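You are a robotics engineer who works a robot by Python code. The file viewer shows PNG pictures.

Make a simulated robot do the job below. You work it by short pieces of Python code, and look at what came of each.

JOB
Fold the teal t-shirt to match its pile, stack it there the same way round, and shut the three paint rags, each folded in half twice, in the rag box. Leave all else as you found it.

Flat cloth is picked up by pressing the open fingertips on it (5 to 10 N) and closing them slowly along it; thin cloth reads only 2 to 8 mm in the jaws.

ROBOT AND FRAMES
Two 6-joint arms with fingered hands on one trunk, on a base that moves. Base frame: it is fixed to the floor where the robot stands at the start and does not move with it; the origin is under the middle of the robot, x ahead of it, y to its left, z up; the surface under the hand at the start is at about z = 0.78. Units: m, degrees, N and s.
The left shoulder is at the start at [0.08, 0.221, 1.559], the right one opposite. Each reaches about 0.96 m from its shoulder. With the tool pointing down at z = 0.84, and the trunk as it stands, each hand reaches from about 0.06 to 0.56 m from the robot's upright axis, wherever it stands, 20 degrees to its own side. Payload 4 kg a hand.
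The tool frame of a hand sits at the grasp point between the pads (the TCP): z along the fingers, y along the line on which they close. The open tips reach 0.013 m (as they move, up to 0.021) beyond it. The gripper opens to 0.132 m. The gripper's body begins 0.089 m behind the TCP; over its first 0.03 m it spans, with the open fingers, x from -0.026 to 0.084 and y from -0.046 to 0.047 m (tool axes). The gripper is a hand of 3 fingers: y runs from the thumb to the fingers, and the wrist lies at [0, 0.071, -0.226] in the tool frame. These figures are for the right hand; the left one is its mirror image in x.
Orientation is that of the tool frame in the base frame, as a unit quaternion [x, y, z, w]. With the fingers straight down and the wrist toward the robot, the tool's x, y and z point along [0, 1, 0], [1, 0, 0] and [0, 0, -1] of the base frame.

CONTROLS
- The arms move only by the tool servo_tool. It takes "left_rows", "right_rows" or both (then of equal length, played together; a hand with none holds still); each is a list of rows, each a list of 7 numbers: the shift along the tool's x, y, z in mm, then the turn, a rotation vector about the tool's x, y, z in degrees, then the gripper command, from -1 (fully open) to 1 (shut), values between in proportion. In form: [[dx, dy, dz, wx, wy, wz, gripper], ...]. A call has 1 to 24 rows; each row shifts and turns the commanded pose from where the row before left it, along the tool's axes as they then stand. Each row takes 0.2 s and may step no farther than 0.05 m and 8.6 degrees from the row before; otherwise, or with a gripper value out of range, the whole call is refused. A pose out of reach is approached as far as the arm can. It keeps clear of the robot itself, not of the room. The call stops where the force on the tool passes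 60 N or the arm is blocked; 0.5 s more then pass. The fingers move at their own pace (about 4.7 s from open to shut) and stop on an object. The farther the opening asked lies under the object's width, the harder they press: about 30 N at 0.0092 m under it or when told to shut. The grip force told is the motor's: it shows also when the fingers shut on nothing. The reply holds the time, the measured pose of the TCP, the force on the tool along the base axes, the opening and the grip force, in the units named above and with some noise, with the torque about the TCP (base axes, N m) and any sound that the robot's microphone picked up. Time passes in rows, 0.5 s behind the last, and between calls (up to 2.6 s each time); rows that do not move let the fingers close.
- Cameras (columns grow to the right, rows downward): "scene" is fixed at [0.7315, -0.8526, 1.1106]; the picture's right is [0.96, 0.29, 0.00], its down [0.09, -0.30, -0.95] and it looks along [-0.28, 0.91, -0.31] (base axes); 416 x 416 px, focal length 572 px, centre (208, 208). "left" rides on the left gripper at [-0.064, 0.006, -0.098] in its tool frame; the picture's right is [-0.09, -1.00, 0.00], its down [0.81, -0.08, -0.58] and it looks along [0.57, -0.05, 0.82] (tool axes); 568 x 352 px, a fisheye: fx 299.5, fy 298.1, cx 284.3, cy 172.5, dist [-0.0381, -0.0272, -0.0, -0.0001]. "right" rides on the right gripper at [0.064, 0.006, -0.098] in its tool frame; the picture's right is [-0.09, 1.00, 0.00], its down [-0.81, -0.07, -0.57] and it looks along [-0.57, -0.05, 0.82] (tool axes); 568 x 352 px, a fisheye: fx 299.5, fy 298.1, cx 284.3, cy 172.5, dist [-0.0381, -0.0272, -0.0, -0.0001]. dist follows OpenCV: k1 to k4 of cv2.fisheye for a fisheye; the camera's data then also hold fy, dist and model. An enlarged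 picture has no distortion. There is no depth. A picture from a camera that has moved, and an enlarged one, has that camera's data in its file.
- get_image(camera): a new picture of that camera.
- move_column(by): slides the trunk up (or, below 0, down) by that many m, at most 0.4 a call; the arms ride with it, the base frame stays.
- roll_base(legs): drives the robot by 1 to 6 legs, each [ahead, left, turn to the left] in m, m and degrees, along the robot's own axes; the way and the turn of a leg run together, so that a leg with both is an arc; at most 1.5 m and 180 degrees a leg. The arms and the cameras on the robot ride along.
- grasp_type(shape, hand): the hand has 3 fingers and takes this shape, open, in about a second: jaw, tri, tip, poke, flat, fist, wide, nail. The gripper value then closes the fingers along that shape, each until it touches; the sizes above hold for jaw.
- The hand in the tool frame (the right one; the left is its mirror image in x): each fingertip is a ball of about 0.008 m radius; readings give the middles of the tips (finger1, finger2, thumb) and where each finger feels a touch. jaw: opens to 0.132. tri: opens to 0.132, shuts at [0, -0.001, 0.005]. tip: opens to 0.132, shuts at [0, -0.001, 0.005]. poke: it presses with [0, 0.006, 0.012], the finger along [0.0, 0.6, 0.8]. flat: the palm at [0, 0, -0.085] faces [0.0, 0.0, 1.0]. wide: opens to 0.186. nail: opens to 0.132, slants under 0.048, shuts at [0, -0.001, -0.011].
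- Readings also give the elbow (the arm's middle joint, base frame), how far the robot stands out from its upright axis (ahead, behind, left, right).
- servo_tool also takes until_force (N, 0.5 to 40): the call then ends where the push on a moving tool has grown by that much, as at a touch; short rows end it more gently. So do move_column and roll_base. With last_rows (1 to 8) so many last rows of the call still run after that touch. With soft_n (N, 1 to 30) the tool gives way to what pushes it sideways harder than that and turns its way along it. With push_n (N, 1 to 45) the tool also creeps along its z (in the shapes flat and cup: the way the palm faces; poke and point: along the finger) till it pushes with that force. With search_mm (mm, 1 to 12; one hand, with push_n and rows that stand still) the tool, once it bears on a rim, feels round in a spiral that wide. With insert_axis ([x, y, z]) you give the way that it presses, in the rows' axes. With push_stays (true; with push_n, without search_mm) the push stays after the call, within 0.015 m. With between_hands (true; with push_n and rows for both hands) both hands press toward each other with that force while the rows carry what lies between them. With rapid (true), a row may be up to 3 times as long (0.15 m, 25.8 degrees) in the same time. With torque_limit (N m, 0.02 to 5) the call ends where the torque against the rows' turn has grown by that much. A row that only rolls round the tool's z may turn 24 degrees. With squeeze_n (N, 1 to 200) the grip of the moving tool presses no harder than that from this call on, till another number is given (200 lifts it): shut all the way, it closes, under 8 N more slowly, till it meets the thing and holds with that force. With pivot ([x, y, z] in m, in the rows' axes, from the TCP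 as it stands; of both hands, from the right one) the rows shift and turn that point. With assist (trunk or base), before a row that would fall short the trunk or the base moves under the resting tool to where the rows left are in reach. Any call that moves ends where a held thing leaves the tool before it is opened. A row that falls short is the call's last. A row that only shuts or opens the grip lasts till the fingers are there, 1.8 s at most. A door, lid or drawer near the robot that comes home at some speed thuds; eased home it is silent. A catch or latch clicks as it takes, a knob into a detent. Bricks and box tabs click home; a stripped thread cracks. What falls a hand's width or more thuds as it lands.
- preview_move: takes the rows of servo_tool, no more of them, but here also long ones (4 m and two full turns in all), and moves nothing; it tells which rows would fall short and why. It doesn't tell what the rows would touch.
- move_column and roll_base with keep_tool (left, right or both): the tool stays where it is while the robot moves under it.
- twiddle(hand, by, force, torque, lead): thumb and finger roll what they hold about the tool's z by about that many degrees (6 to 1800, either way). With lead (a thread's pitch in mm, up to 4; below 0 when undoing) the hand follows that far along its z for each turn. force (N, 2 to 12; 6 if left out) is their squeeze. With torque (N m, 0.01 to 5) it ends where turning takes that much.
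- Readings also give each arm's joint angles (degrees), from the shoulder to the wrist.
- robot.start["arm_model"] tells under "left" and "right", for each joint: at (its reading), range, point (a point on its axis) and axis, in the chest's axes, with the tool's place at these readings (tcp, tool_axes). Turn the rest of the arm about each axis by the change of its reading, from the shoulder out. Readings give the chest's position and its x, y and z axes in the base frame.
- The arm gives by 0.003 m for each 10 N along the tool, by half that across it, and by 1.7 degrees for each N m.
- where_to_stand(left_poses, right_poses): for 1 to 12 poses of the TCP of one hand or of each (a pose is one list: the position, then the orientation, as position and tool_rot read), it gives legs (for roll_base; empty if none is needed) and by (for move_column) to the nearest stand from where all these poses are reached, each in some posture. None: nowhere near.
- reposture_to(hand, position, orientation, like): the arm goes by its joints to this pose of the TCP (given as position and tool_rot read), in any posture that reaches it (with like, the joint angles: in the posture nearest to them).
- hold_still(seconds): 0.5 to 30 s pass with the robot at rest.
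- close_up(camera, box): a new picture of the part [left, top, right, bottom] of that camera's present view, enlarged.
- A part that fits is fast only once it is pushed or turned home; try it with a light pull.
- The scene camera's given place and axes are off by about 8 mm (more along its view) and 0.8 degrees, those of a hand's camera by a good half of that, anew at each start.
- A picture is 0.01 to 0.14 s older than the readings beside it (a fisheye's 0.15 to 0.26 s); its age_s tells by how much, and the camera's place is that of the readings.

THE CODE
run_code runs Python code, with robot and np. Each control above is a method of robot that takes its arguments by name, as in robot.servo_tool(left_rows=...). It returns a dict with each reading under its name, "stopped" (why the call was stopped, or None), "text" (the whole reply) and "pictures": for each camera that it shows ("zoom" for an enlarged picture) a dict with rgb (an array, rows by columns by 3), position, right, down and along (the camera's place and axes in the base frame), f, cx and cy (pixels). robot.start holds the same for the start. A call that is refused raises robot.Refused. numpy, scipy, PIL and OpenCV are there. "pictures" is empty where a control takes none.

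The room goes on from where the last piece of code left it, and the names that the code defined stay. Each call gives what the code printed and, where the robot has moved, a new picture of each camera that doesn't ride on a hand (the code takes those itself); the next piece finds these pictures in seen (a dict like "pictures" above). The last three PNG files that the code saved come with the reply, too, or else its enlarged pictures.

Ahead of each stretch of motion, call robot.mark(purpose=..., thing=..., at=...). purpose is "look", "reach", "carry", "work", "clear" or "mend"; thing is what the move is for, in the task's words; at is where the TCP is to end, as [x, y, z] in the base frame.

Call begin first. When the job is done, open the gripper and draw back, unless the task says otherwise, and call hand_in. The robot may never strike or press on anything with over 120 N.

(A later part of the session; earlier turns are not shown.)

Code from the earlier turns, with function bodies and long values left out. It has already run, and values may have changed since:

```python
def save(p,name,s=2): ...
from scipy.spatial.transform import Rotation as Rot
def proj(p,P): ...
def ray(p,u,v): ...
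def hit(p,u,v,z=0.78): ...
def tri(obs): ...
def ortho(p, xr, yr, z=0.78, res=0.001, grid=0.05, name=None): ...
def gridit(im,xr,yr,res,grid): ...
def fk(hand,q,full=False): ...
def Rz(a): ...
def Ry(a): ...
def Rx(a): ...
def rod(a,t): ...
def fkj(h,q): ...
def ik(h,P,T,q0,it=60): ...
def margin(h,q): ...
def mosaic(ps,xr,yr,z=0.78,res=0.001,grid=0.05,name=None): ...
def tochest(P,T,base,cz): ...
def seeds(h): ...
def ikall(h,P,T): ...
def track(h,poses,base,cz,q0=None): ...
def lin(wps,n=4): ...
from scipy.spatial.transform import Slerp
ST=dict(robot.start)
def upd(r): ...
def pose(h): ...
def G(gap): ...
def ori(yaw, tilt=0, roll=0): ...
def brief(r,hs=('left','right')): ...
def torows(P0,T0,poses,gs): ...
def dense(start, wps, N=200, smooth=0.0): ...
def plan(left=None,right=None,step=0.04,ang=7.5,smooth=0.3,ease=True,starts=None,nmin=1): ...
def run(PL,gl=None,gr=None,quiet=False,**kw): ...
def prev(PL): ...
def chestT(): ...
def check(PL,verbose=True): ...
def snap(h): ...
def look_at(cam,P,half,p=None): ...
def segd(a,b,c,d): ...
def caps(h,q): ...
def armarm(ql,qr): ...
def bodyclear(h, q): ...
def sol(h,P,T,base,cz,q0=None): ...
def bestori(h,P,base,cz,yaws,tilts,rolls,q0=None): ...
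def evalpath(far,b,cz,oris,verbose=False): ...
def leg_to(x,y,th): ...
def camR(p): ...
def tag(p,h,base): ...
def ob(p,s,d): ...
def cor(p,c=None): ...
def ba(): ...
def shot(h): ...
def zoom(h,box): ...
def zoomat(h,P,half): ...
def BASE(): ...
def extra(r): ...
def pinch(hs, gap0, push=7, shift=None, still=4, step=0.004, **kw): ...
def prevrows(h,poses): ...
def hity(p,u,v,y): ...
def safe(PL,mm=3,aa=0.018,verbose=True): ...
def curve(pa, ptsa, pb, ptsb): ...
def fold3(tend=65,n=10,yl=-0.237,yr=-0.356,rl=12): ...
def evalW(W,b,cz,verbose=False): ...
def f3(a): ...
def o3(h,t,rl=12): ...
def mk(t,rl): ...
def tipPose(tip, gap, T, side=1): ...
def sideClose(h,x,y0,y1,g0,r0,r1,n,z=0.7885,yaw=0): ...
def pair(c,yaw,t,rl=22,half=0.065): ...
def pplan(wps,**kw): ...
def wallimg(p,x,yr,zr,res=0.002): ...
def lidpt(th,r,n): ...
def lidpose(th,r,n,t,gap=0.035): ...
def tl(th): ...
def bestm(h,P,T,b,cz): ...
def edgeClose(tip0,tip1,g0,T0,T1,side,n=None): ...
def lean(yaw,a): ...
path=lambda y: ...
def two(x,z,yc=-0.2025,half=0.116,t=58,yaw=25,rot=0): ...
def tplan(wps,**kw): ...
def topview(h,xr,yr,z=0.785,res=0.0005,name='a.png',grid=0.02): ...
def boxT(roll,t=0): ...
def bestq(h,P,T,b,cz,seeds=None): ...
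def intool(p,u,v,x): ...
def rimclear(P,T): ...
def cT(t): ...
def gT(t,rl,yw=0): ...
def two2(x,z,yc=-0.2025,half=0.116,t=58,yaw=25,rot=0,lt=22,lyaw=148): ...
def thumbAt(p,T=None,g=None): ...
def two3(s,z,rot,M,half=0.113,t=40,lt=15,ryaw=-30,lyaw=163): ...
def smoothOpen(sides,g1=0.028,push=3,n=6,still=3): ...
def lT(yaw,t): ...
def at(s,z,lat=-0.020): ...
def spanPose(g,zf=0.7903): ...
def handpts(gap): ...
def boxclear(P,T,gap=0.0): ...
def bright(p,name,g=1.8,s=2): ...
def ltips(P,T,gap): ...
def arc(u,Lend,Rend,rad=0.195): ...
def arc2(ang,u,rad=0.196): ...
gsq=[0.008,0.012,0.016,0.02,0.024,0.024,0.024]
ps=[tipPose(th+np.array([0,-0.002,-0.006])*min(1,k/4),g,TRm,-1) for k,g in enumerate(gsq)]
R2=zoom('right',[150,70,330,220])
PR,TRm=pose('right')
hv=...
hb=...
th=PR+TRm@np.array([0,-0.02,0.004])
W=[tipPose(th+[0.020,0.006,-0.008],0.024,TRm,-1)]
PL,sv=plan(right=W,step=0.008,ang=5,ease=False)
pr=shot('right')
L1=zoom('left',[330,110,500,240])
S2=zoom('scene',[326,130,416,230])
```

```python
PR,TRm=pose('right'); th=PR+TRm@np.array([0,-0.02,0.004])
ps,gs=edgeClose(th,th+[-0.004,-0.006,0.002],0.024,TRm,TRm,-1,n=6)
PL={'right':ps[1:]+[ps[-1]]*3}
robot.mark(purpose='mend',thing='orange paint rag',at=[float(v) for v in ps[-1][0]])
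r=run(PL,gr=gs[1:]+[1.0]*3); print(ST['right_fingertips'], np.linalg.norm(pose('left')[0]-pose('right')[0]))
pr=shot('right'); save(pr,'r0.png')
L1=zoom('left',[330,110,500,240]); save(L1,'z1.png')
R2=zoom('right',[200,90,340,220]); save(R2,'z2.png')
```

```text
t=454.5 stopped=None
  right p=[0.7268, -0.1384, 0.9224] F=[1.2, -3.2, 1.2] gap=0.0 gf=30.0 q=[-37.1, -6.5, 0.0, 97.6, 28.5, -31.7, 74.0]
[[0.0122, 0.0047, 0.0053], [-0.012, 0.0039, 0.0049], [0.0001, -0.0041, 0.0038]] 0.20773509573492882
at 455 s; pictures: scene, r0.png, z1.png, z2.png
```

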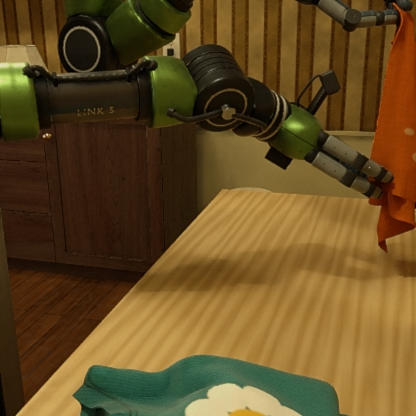

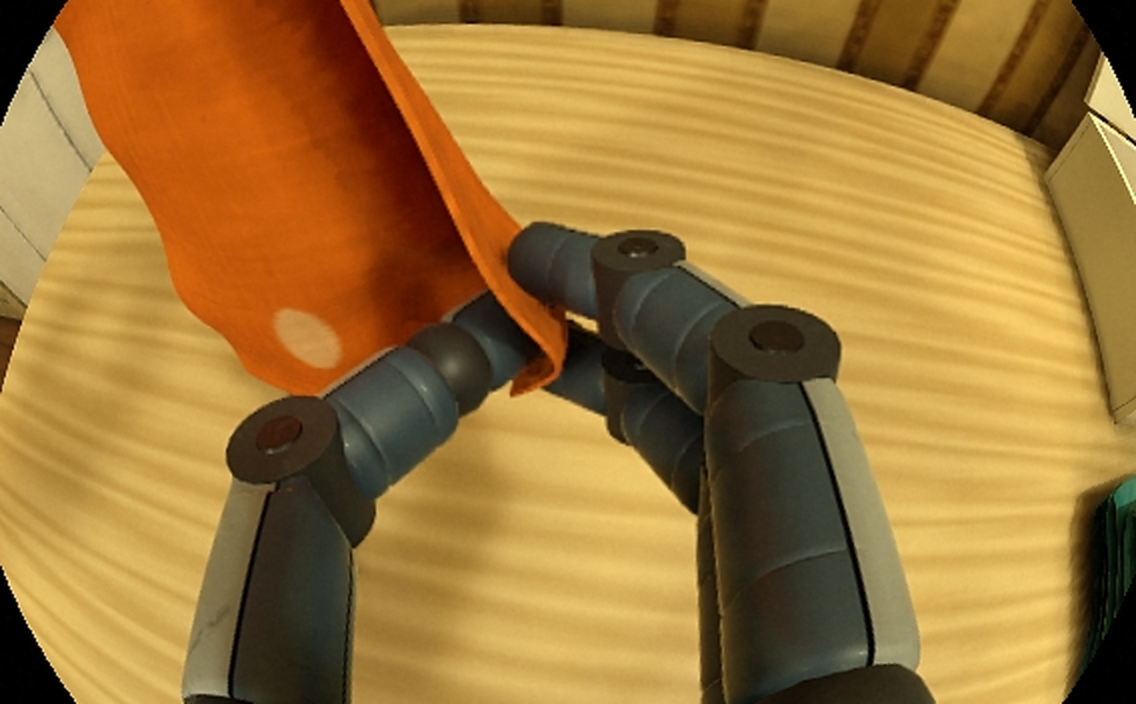

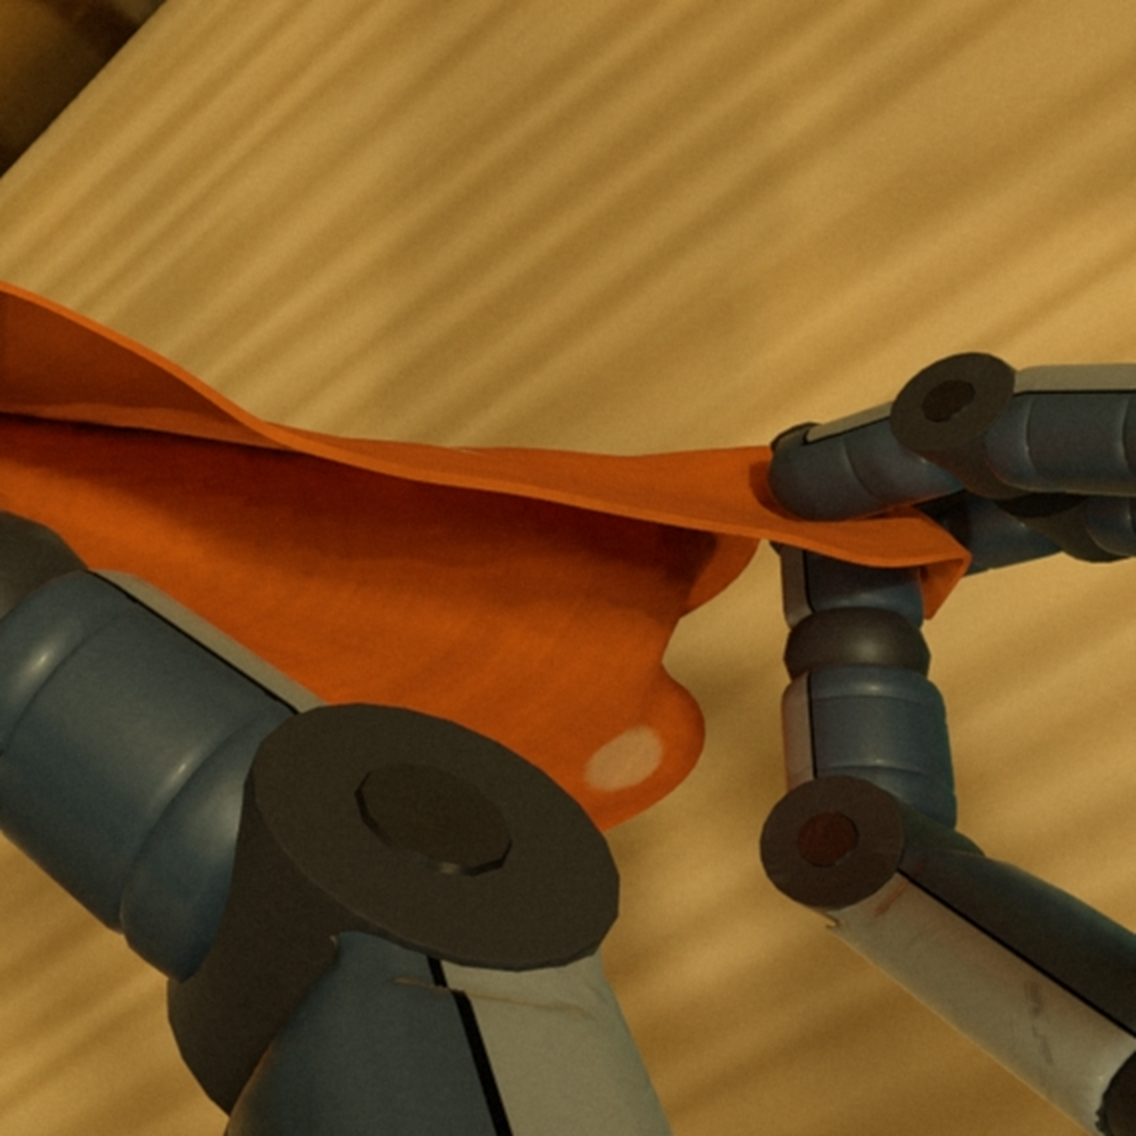

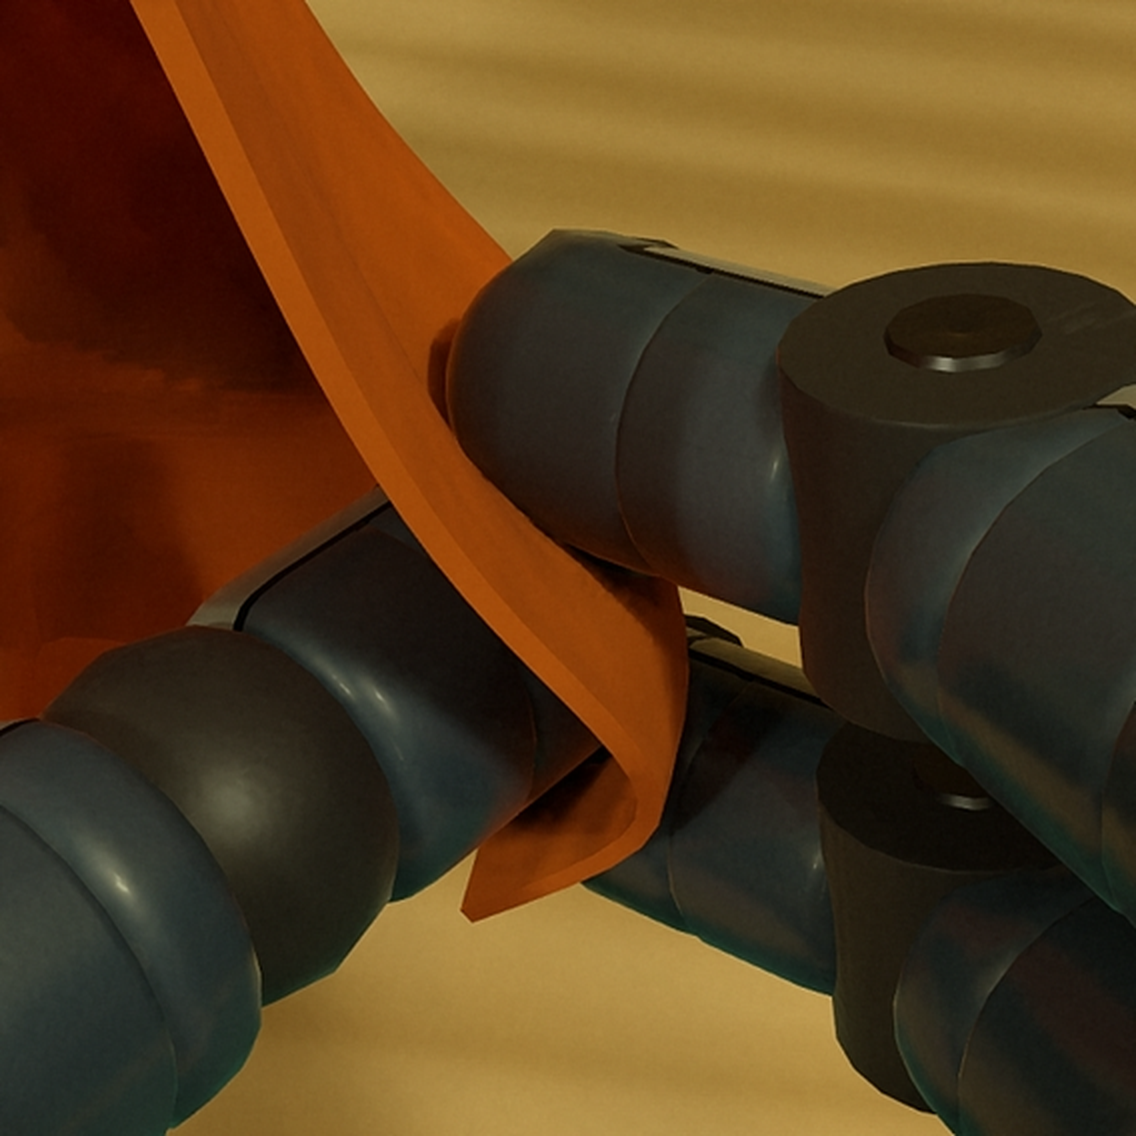

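```python
PLf,TLf=pose('left'); PRf,TRf=pose('right'); HALF=0.104
Lend,Rend=two(0.72,1.045,half=HALF,yaw=30,t=60)
def arc3(u,rad=0.2):
    L=PLf*(1-u)+Lend[0]*u; a=np.radians(18+72*u); R=L+np.array([-0.003*(1-u),-rad*np.sin(a),-rad*np.cos(a)])
    sl=lambda A,B: Slerp([0,1],Rot.from_matrix([A,B]))(u).as_matrix()
    return (L,sl(TLf,Lend[1])),(R,sl(TRf,Rend[1]))
wps=[arc3(u) for u in (0.25,0.5,0.75)]+[(Lend,Rend)]
PL=tplan(wps,step=0.02,ang=5,smooth=0.3)
if safe(PL):
    robot.mark(purpose='work',thing='orange paint rag',at=[float(v) for v in Rend[0]])
    run(PL,gl=1.0,gr=1.0)
    upd(robot.hold_still(seconds=1.5))
    pl=shot('left'); pr=shot('right'); save(pl,'l0.png'); save(pr,'r0.png')
    S2=zoom('scene',[196,40,416,360]); save(S2,'z2.png')
```

```text
left rows 12 min margin 10 bad [] end q [-14. -10.   0. 129.  13. -92.  37.]
right rows 12 min margin 19 bad [] end q [-19.  -9.   0. 128.  11. -91.  41.]
arm-arm min 0.085 at 7
t=457.9 stopped=None
  left p=[0.7204, -0.0986, 1.0451] F=[1.5, -0.9, 0.1] gap=0.0 gf=29.9 q=[-13.5, -10.6, 0.0, 130.1, 12.8, -91.6, 37.0]
  right p=[0.7204, -0.3071, 1.0443] F=[1.7, -2.1, 0.5] gap=0.0 gf=29.7 q=[-19.0, -9.2, 0.0, 128.7, 10.3, -90.7, 41.8]
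at 460 s; pictures: scene, l0.png, r0.png, z2.png
```

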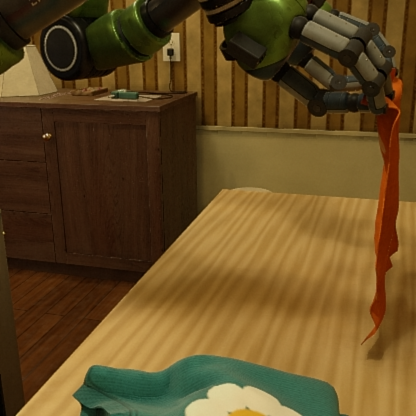

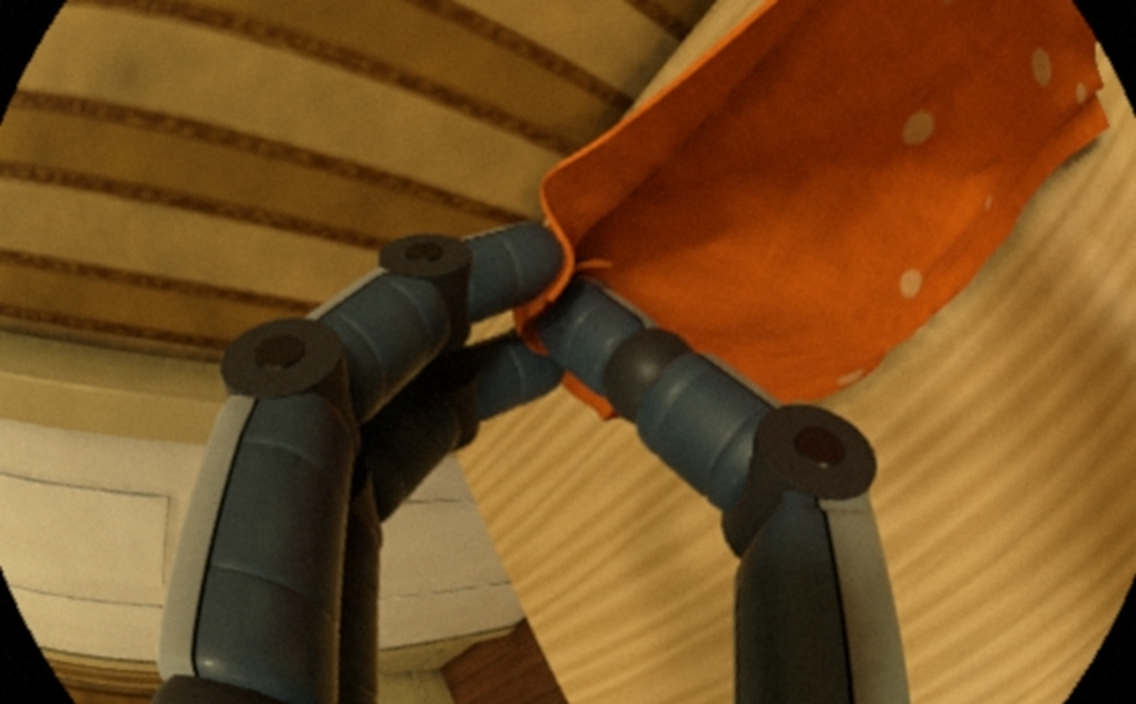

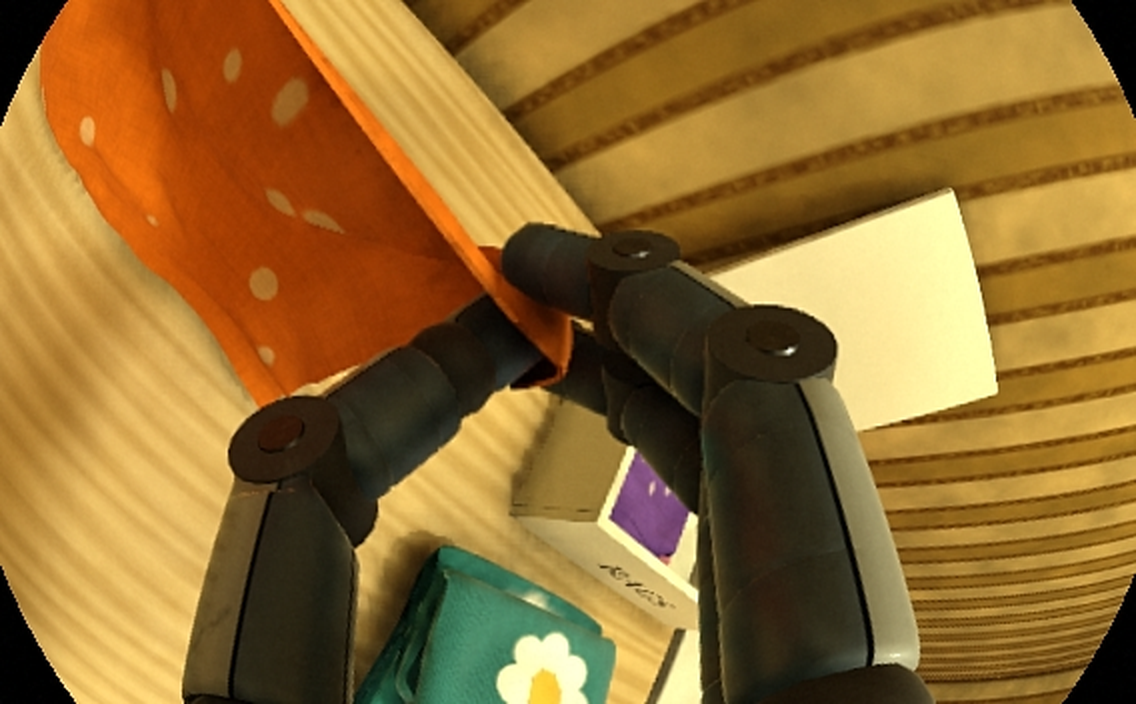

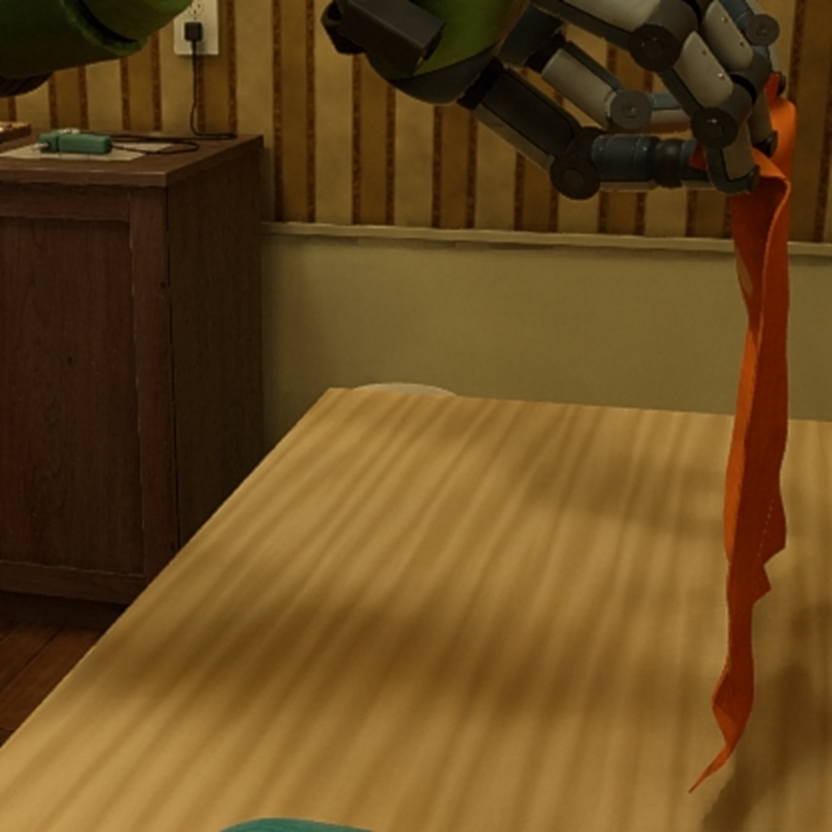

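```python
print(tri([(pl,1108/2,128/2),(S2,690/2,792/2)]))
for n,a,b in [('spotA',(910,283),(87,131)),('spotB',(988,203),(152,220)),('spotC',(1081,93),(266,355)),('spotD',(1041,67),(263,283))]:
    print(n,tri([(pl,a[0]/2,a[1]/2),(pr,b[0]/2,b[1]/2)]))
for u,v in [(770,590),(785,545)]:
    w=ray(S2,u/2,v/2); o=np.array(S2['position']); print([ (o+w*(y-o[1])/w[1]).round(3) for y in (-0.085,-0.12)])
Z1=zoom('right',[10,0,150,210]); save(Z1,'z1.png'); Z2=zoom('left',[380,0,568,220]); save(Z2,'z2.png')
```

```text
(array([ 0.727 , -0.3188,  0.7965]), [0.0012325771907663273, 0.0012325771907663208])
spotA (array([ 0.7392, -0.1482,  0.8648]), [6.6394240436846885e-06, 6.6394240434472685e-06])
spotB (array([ 0.7437, -0.2065,  0.8446]), [0.00023408533379935405, 0.00023408533379944195])
spotC (array([ 0.7381, -0.2976,  0.847 ]), [0.00037133921919683754, 0.0003713392191965589])
spotD (array([ 0.7481, -0.2708,  0.8891]), [0.00018980507965342432, 0.0001898050796533094])
[array([ 0.758, -0.085,  0.787]), array([ 0.757, -0.12 ,  0.801])]
[array([ 0.763, -0.085,  0.813]), array([ 0.762, -0.12 ,  0.827])]
at 460 s; pictures: z1.png, z2.png
```

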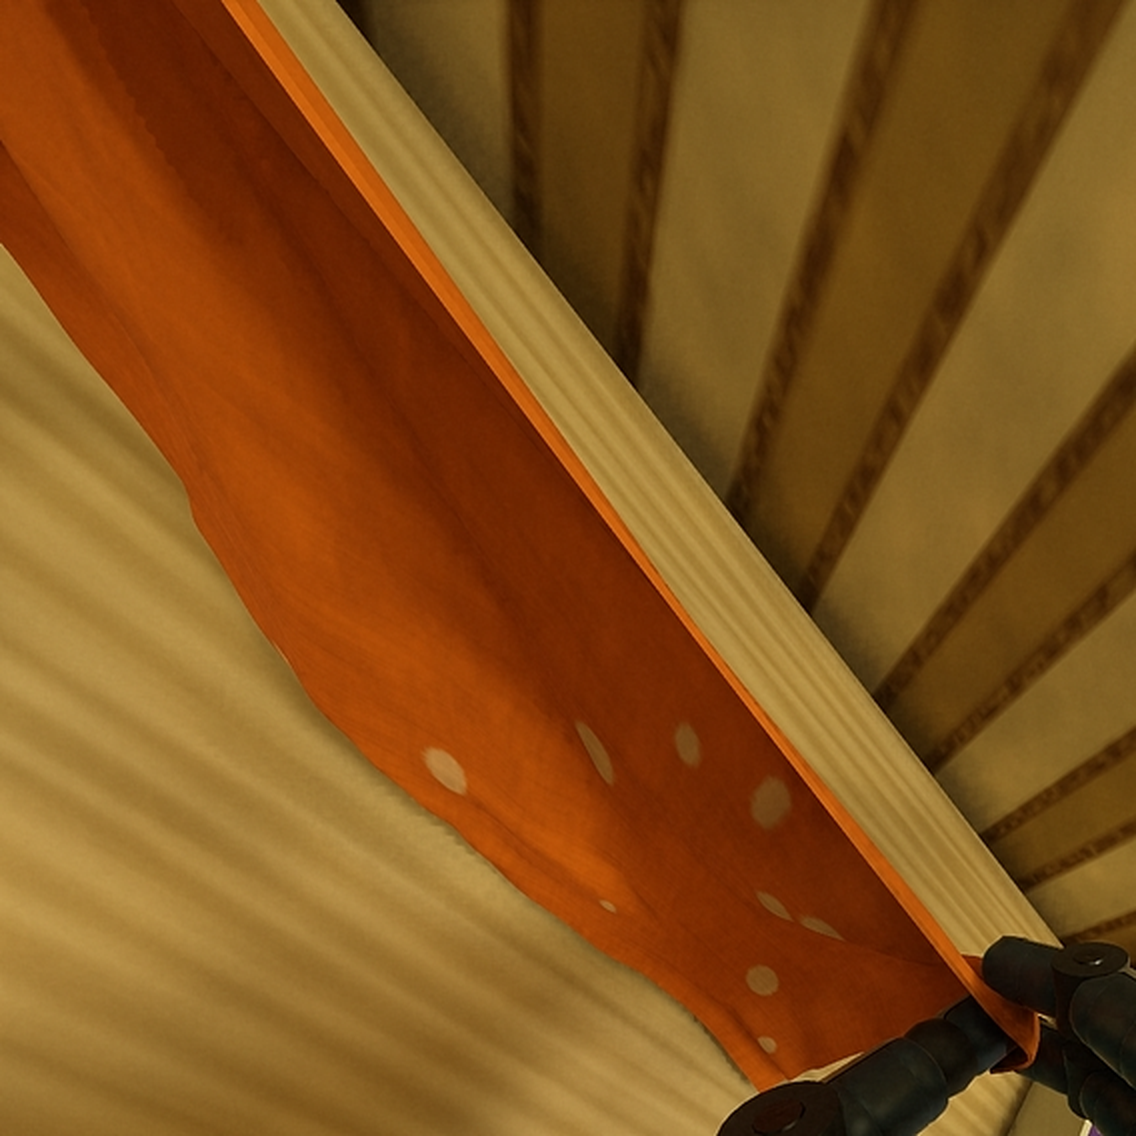

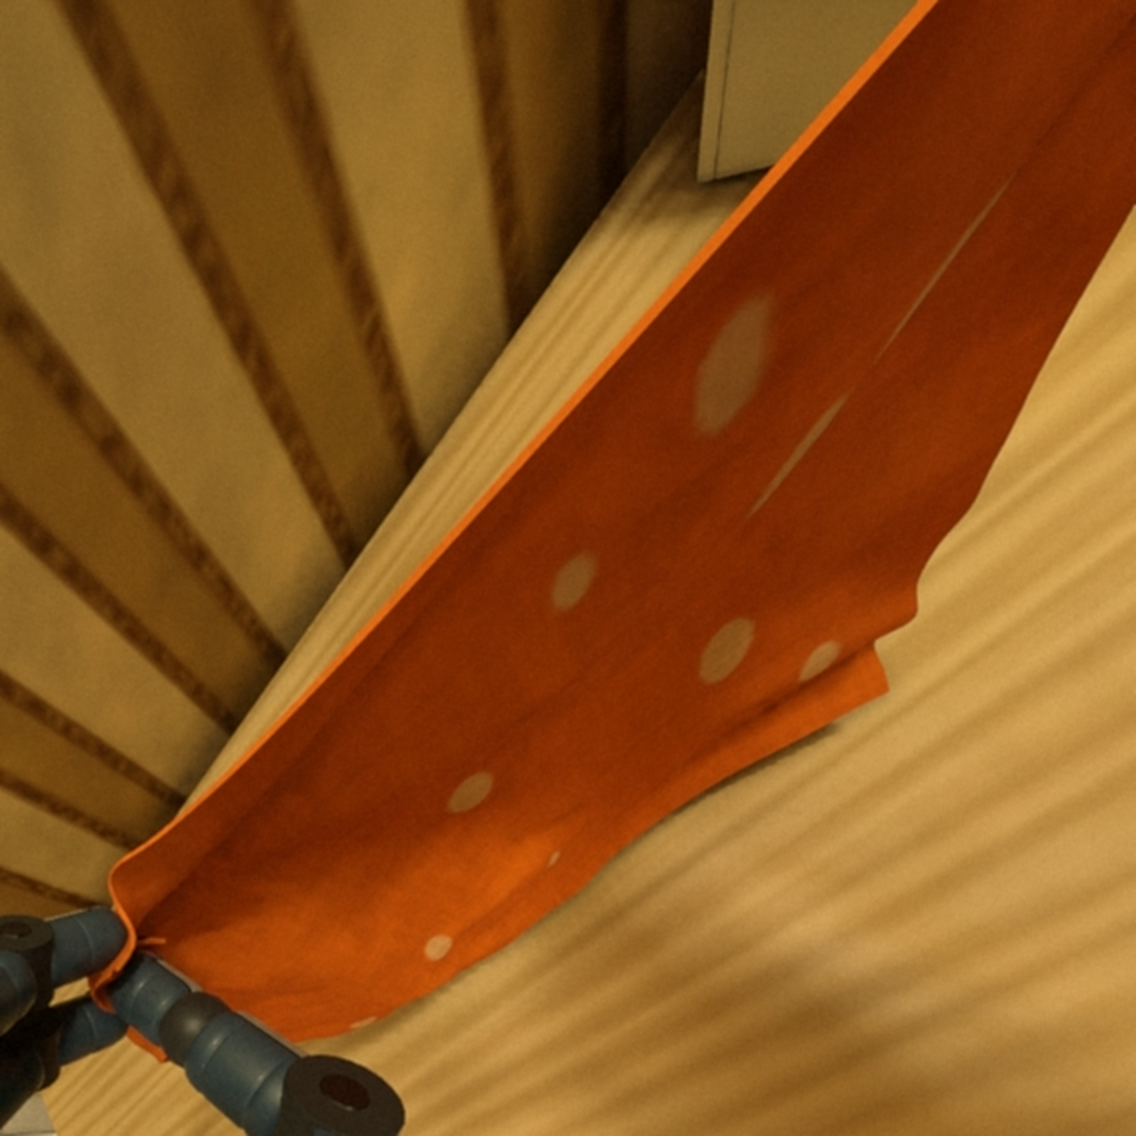

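```python
HALF=0.106
kw=dict(half=HALF,yaw=30)
wps=[two(0.735,1.034,t=60,**kw),two(0.785,1.000,t=59,**kw),two(0.868,0.898,t=58,**kw)]
PL=tplan(wps,smooth=0.3,step=0.014)
if safe(PL):
    robot.mark(purpose='work',thing='orange paint rag',at=[float(v) for v in wps[-1][1][0]])
    run(PL,gl=1.0,gr=1.0)
    pl=shot('left'); pr=shot('right'); save(pl,'l0.png'); save(pr,'r0.png')
    S2=zoom('scene',[296,220,416,380]); save(S2,'z2.png')
```

```text
left rows 16 min margin 19 bad [] end q [ -9.   9.   0.  84.  16. -70.  26.]
right rows 16 min margin 20 bad [] end q [-12.  10.   0.  83.  15. -69.  30.]
arm-arm min 0.094 at 0
t=463.7 stopped=None
  left p=[0.8668, -0.0954, 0.8977] F=[1.2, -1.8, 0.8] gap=0.0 gf=30.3 q=[-8.6, 8.1, 0.0, 85.9, 15.9, -70.3, 26.9]
  right p=[0.8679, -0.3085, 0.898] F=[1.7, -2.0, 0.9] gap=0.0 gf=29.8 q=[-12.6, 9.2, 0.0, 84.5, 14.3, -68.9, 30.4]
at 464 s; pictures: scene, l0.png, r0.png, z2.png
```

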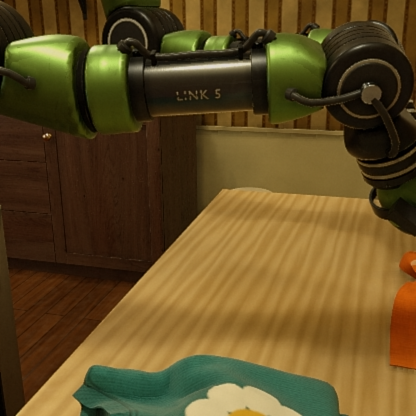

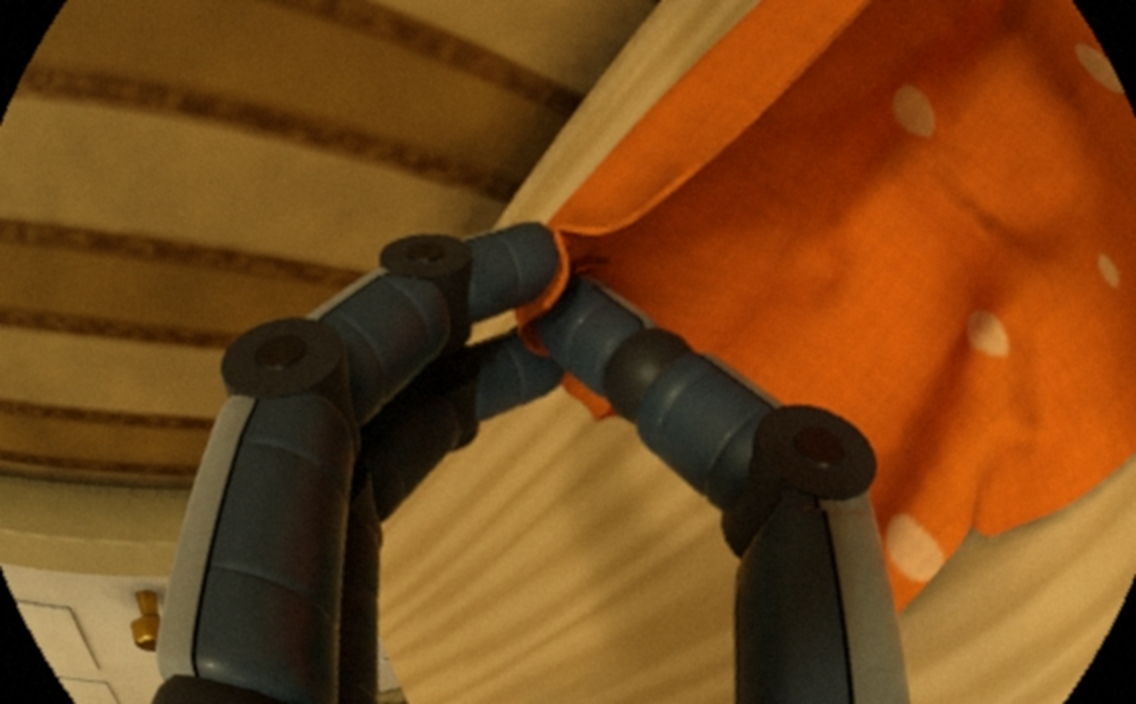

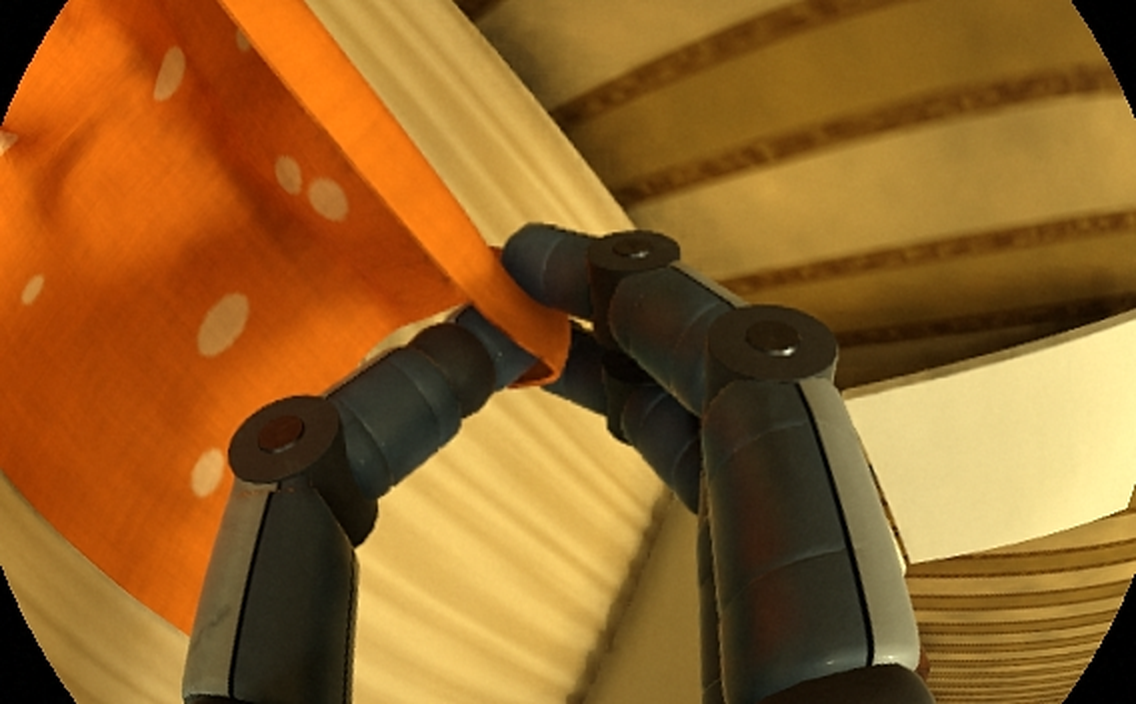

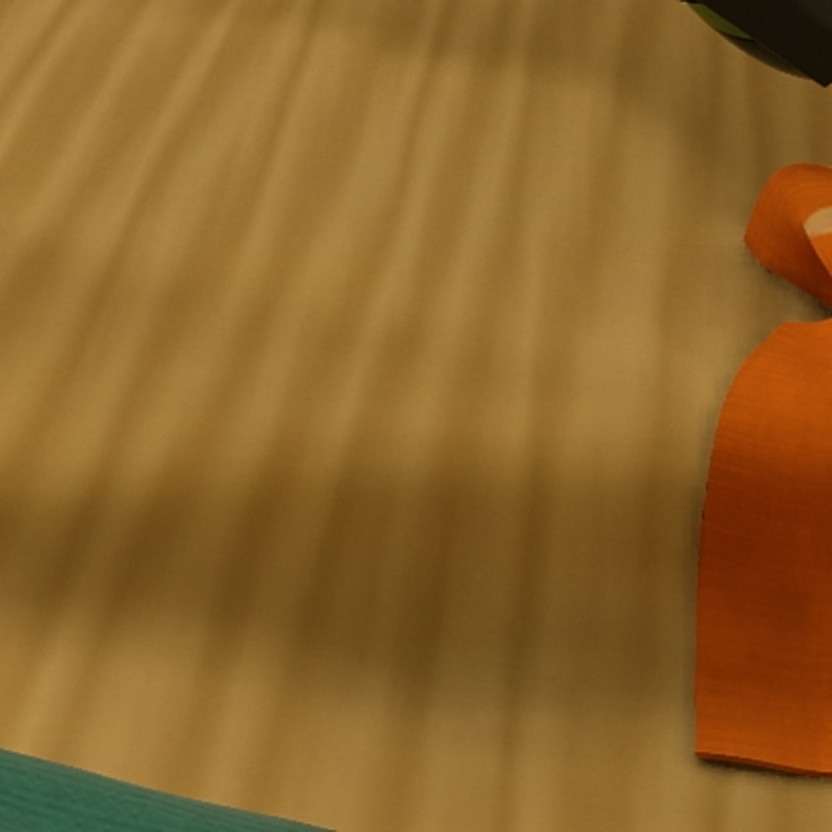

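```python
Z2=zoom('left',[410,130,560,330]); save(Z2,'z1.png')
S3=zoom('scene',[376,235,416,305]); save(S3,'z2.png')
Z3=zoom('right',[0,20,120,200]); save(Z3,'z3.png')
for u,v in [(697,755),(700,560),(735,380),(800,322),(745,240),(825,305)]: print(hit(S2,u/2,v/2,0.782).round(3))
for u,v in [(990,535),(975,528),(905,610),(1136,455),(915,548)]: print('l',hit(pl,u/2,v/2,0.785).round(3))
```

```text
[ 0.757 -0.325  0.782]
[ 0.757 -0.248  0.782]
[ 0.765 -0.157  0.782]
[ 0.781 -0.118  0.782]
[ 0.768 -0.069  0.782]
[ 0.787 -0.106  0.782]
l [ 0.777 -0.118  0.785]
l [ 0.782 -0.114  0.785]
l [ 0.773 -0.08   0.785]
l [ 0.76  -0.176  0.785]
l [ 0.79  -0.094  0.785]
at 464 s; pictures: z1.png, z2.png, z3.png
```

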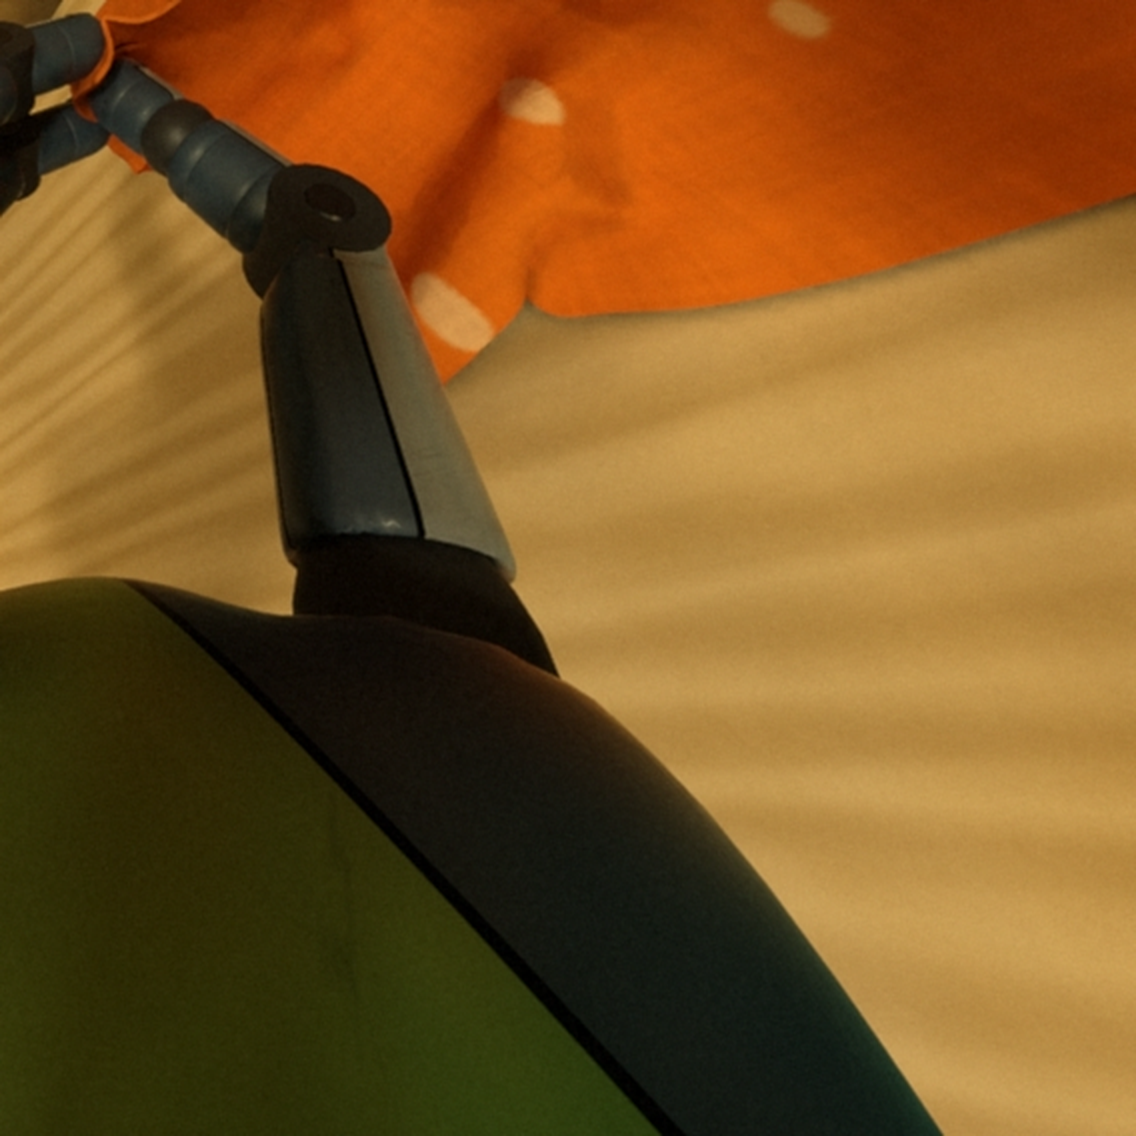

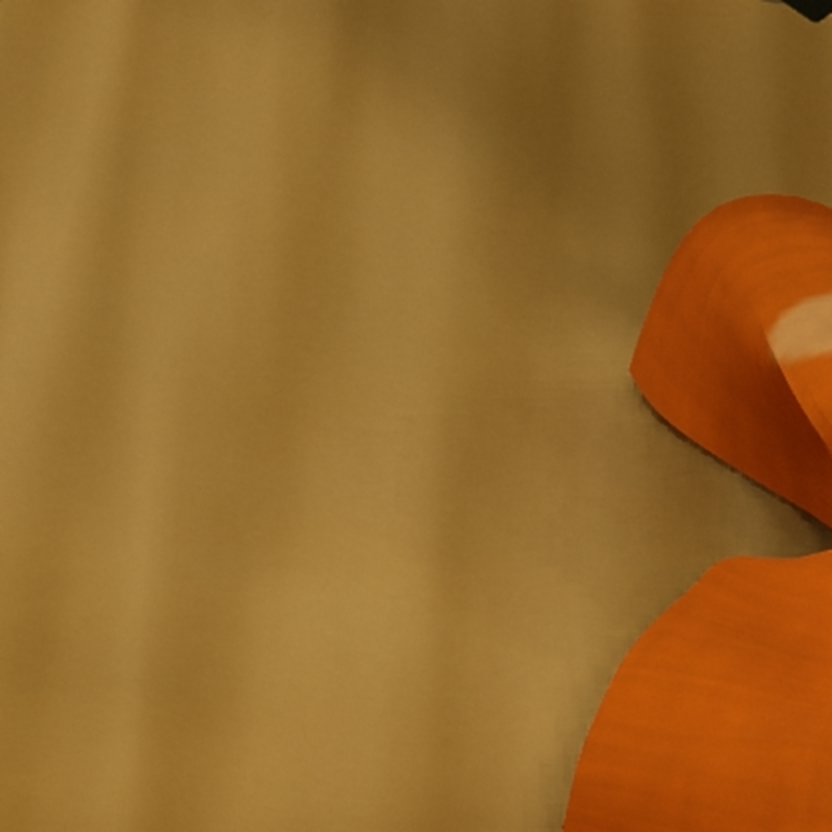

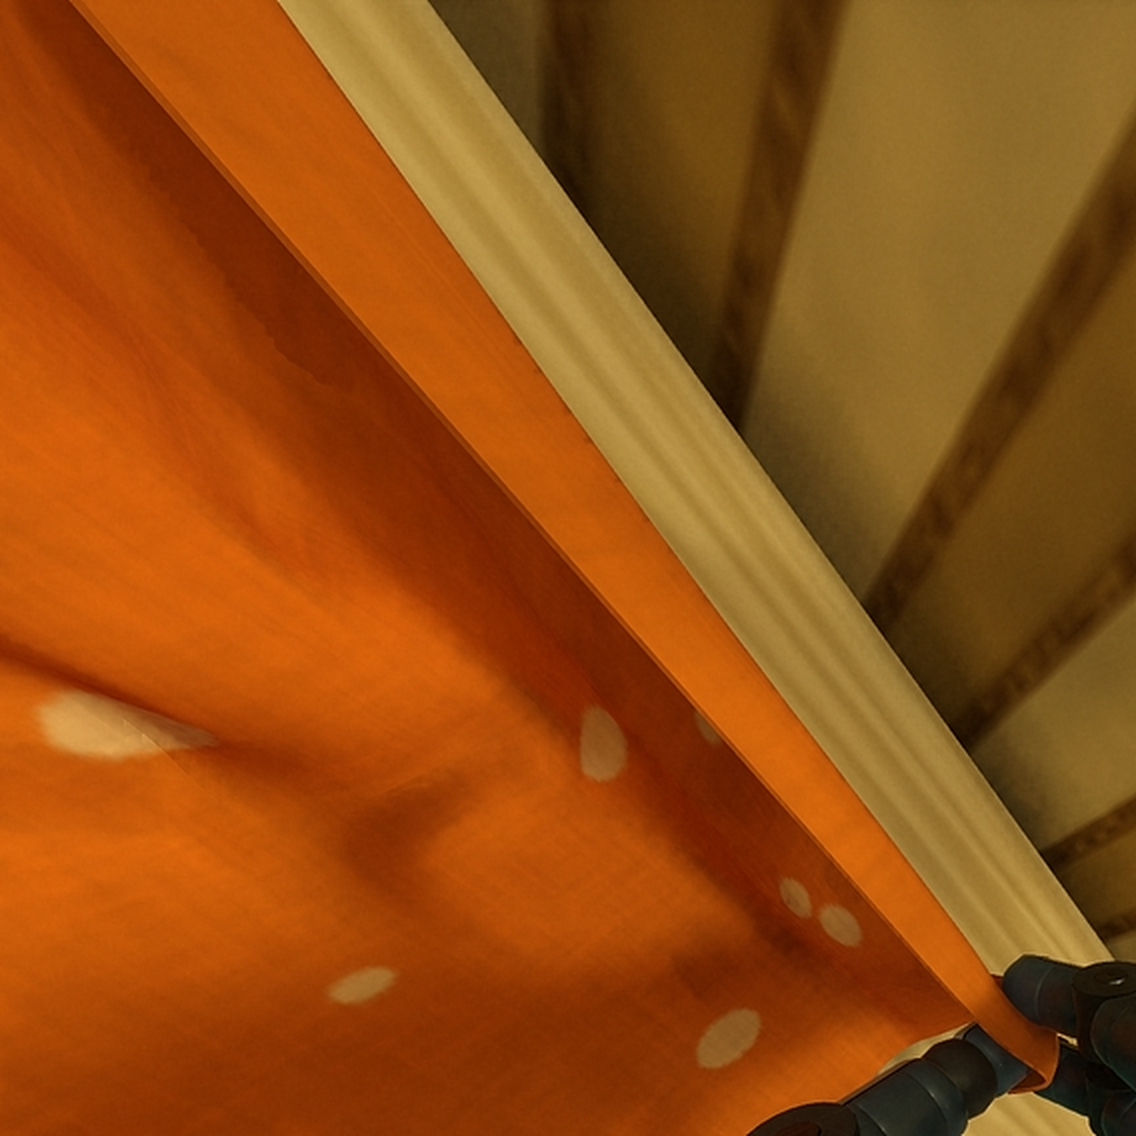

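```python
wps=[two(0.893,0.915,t=58,**kw),two(0.915,0.915,t=58,**kw)]
PL=tplan(wps,smooth=0.3,step=0.014)
if safe(PL):
    robot.mark(purpose='mend',thing='orange paint rag',at=[float(v) for v in wps[-1][1][0]])
    run(PL,gl=1.0,gr=1.0)
    pl=shot('left'); pr=shot('right'); save(pl,'l0.png'); save(pr,'r0.png')
    Z2=zoom('left',[410,130,560,330]); save(Z2,'z1.png')
```

```text
left rows 5 min margin 44 bad [] end q [ -8.  16.   0.  78.  17. -70.  26.]
right rows 5 min margin 45 bad [] end q [-11.  17.   0.  76.  15. -69.  29.]
arm-arm min 0.096 at 0
t=465.2 stopped=None
  left p=[0.9147, -0.0967, 0.9146] F=[0.8, -1.5, 0.1] gap=0.0 gf=30.1 q=[-7.5, 15.6, 0.0, 78.7, 17.1, -71.0, 25.2]
  right p=[0.9146, -0.3086, 0.915] F=[1.5, -1.7, 0.2] gap=0.0 gf=30.7 q=[-11.2, 16.5, 0.0, 77.6, 15.4, -69.6, 29.1]
at 465 s; pictures: scene, l0.png, r0.png, z1.png
```

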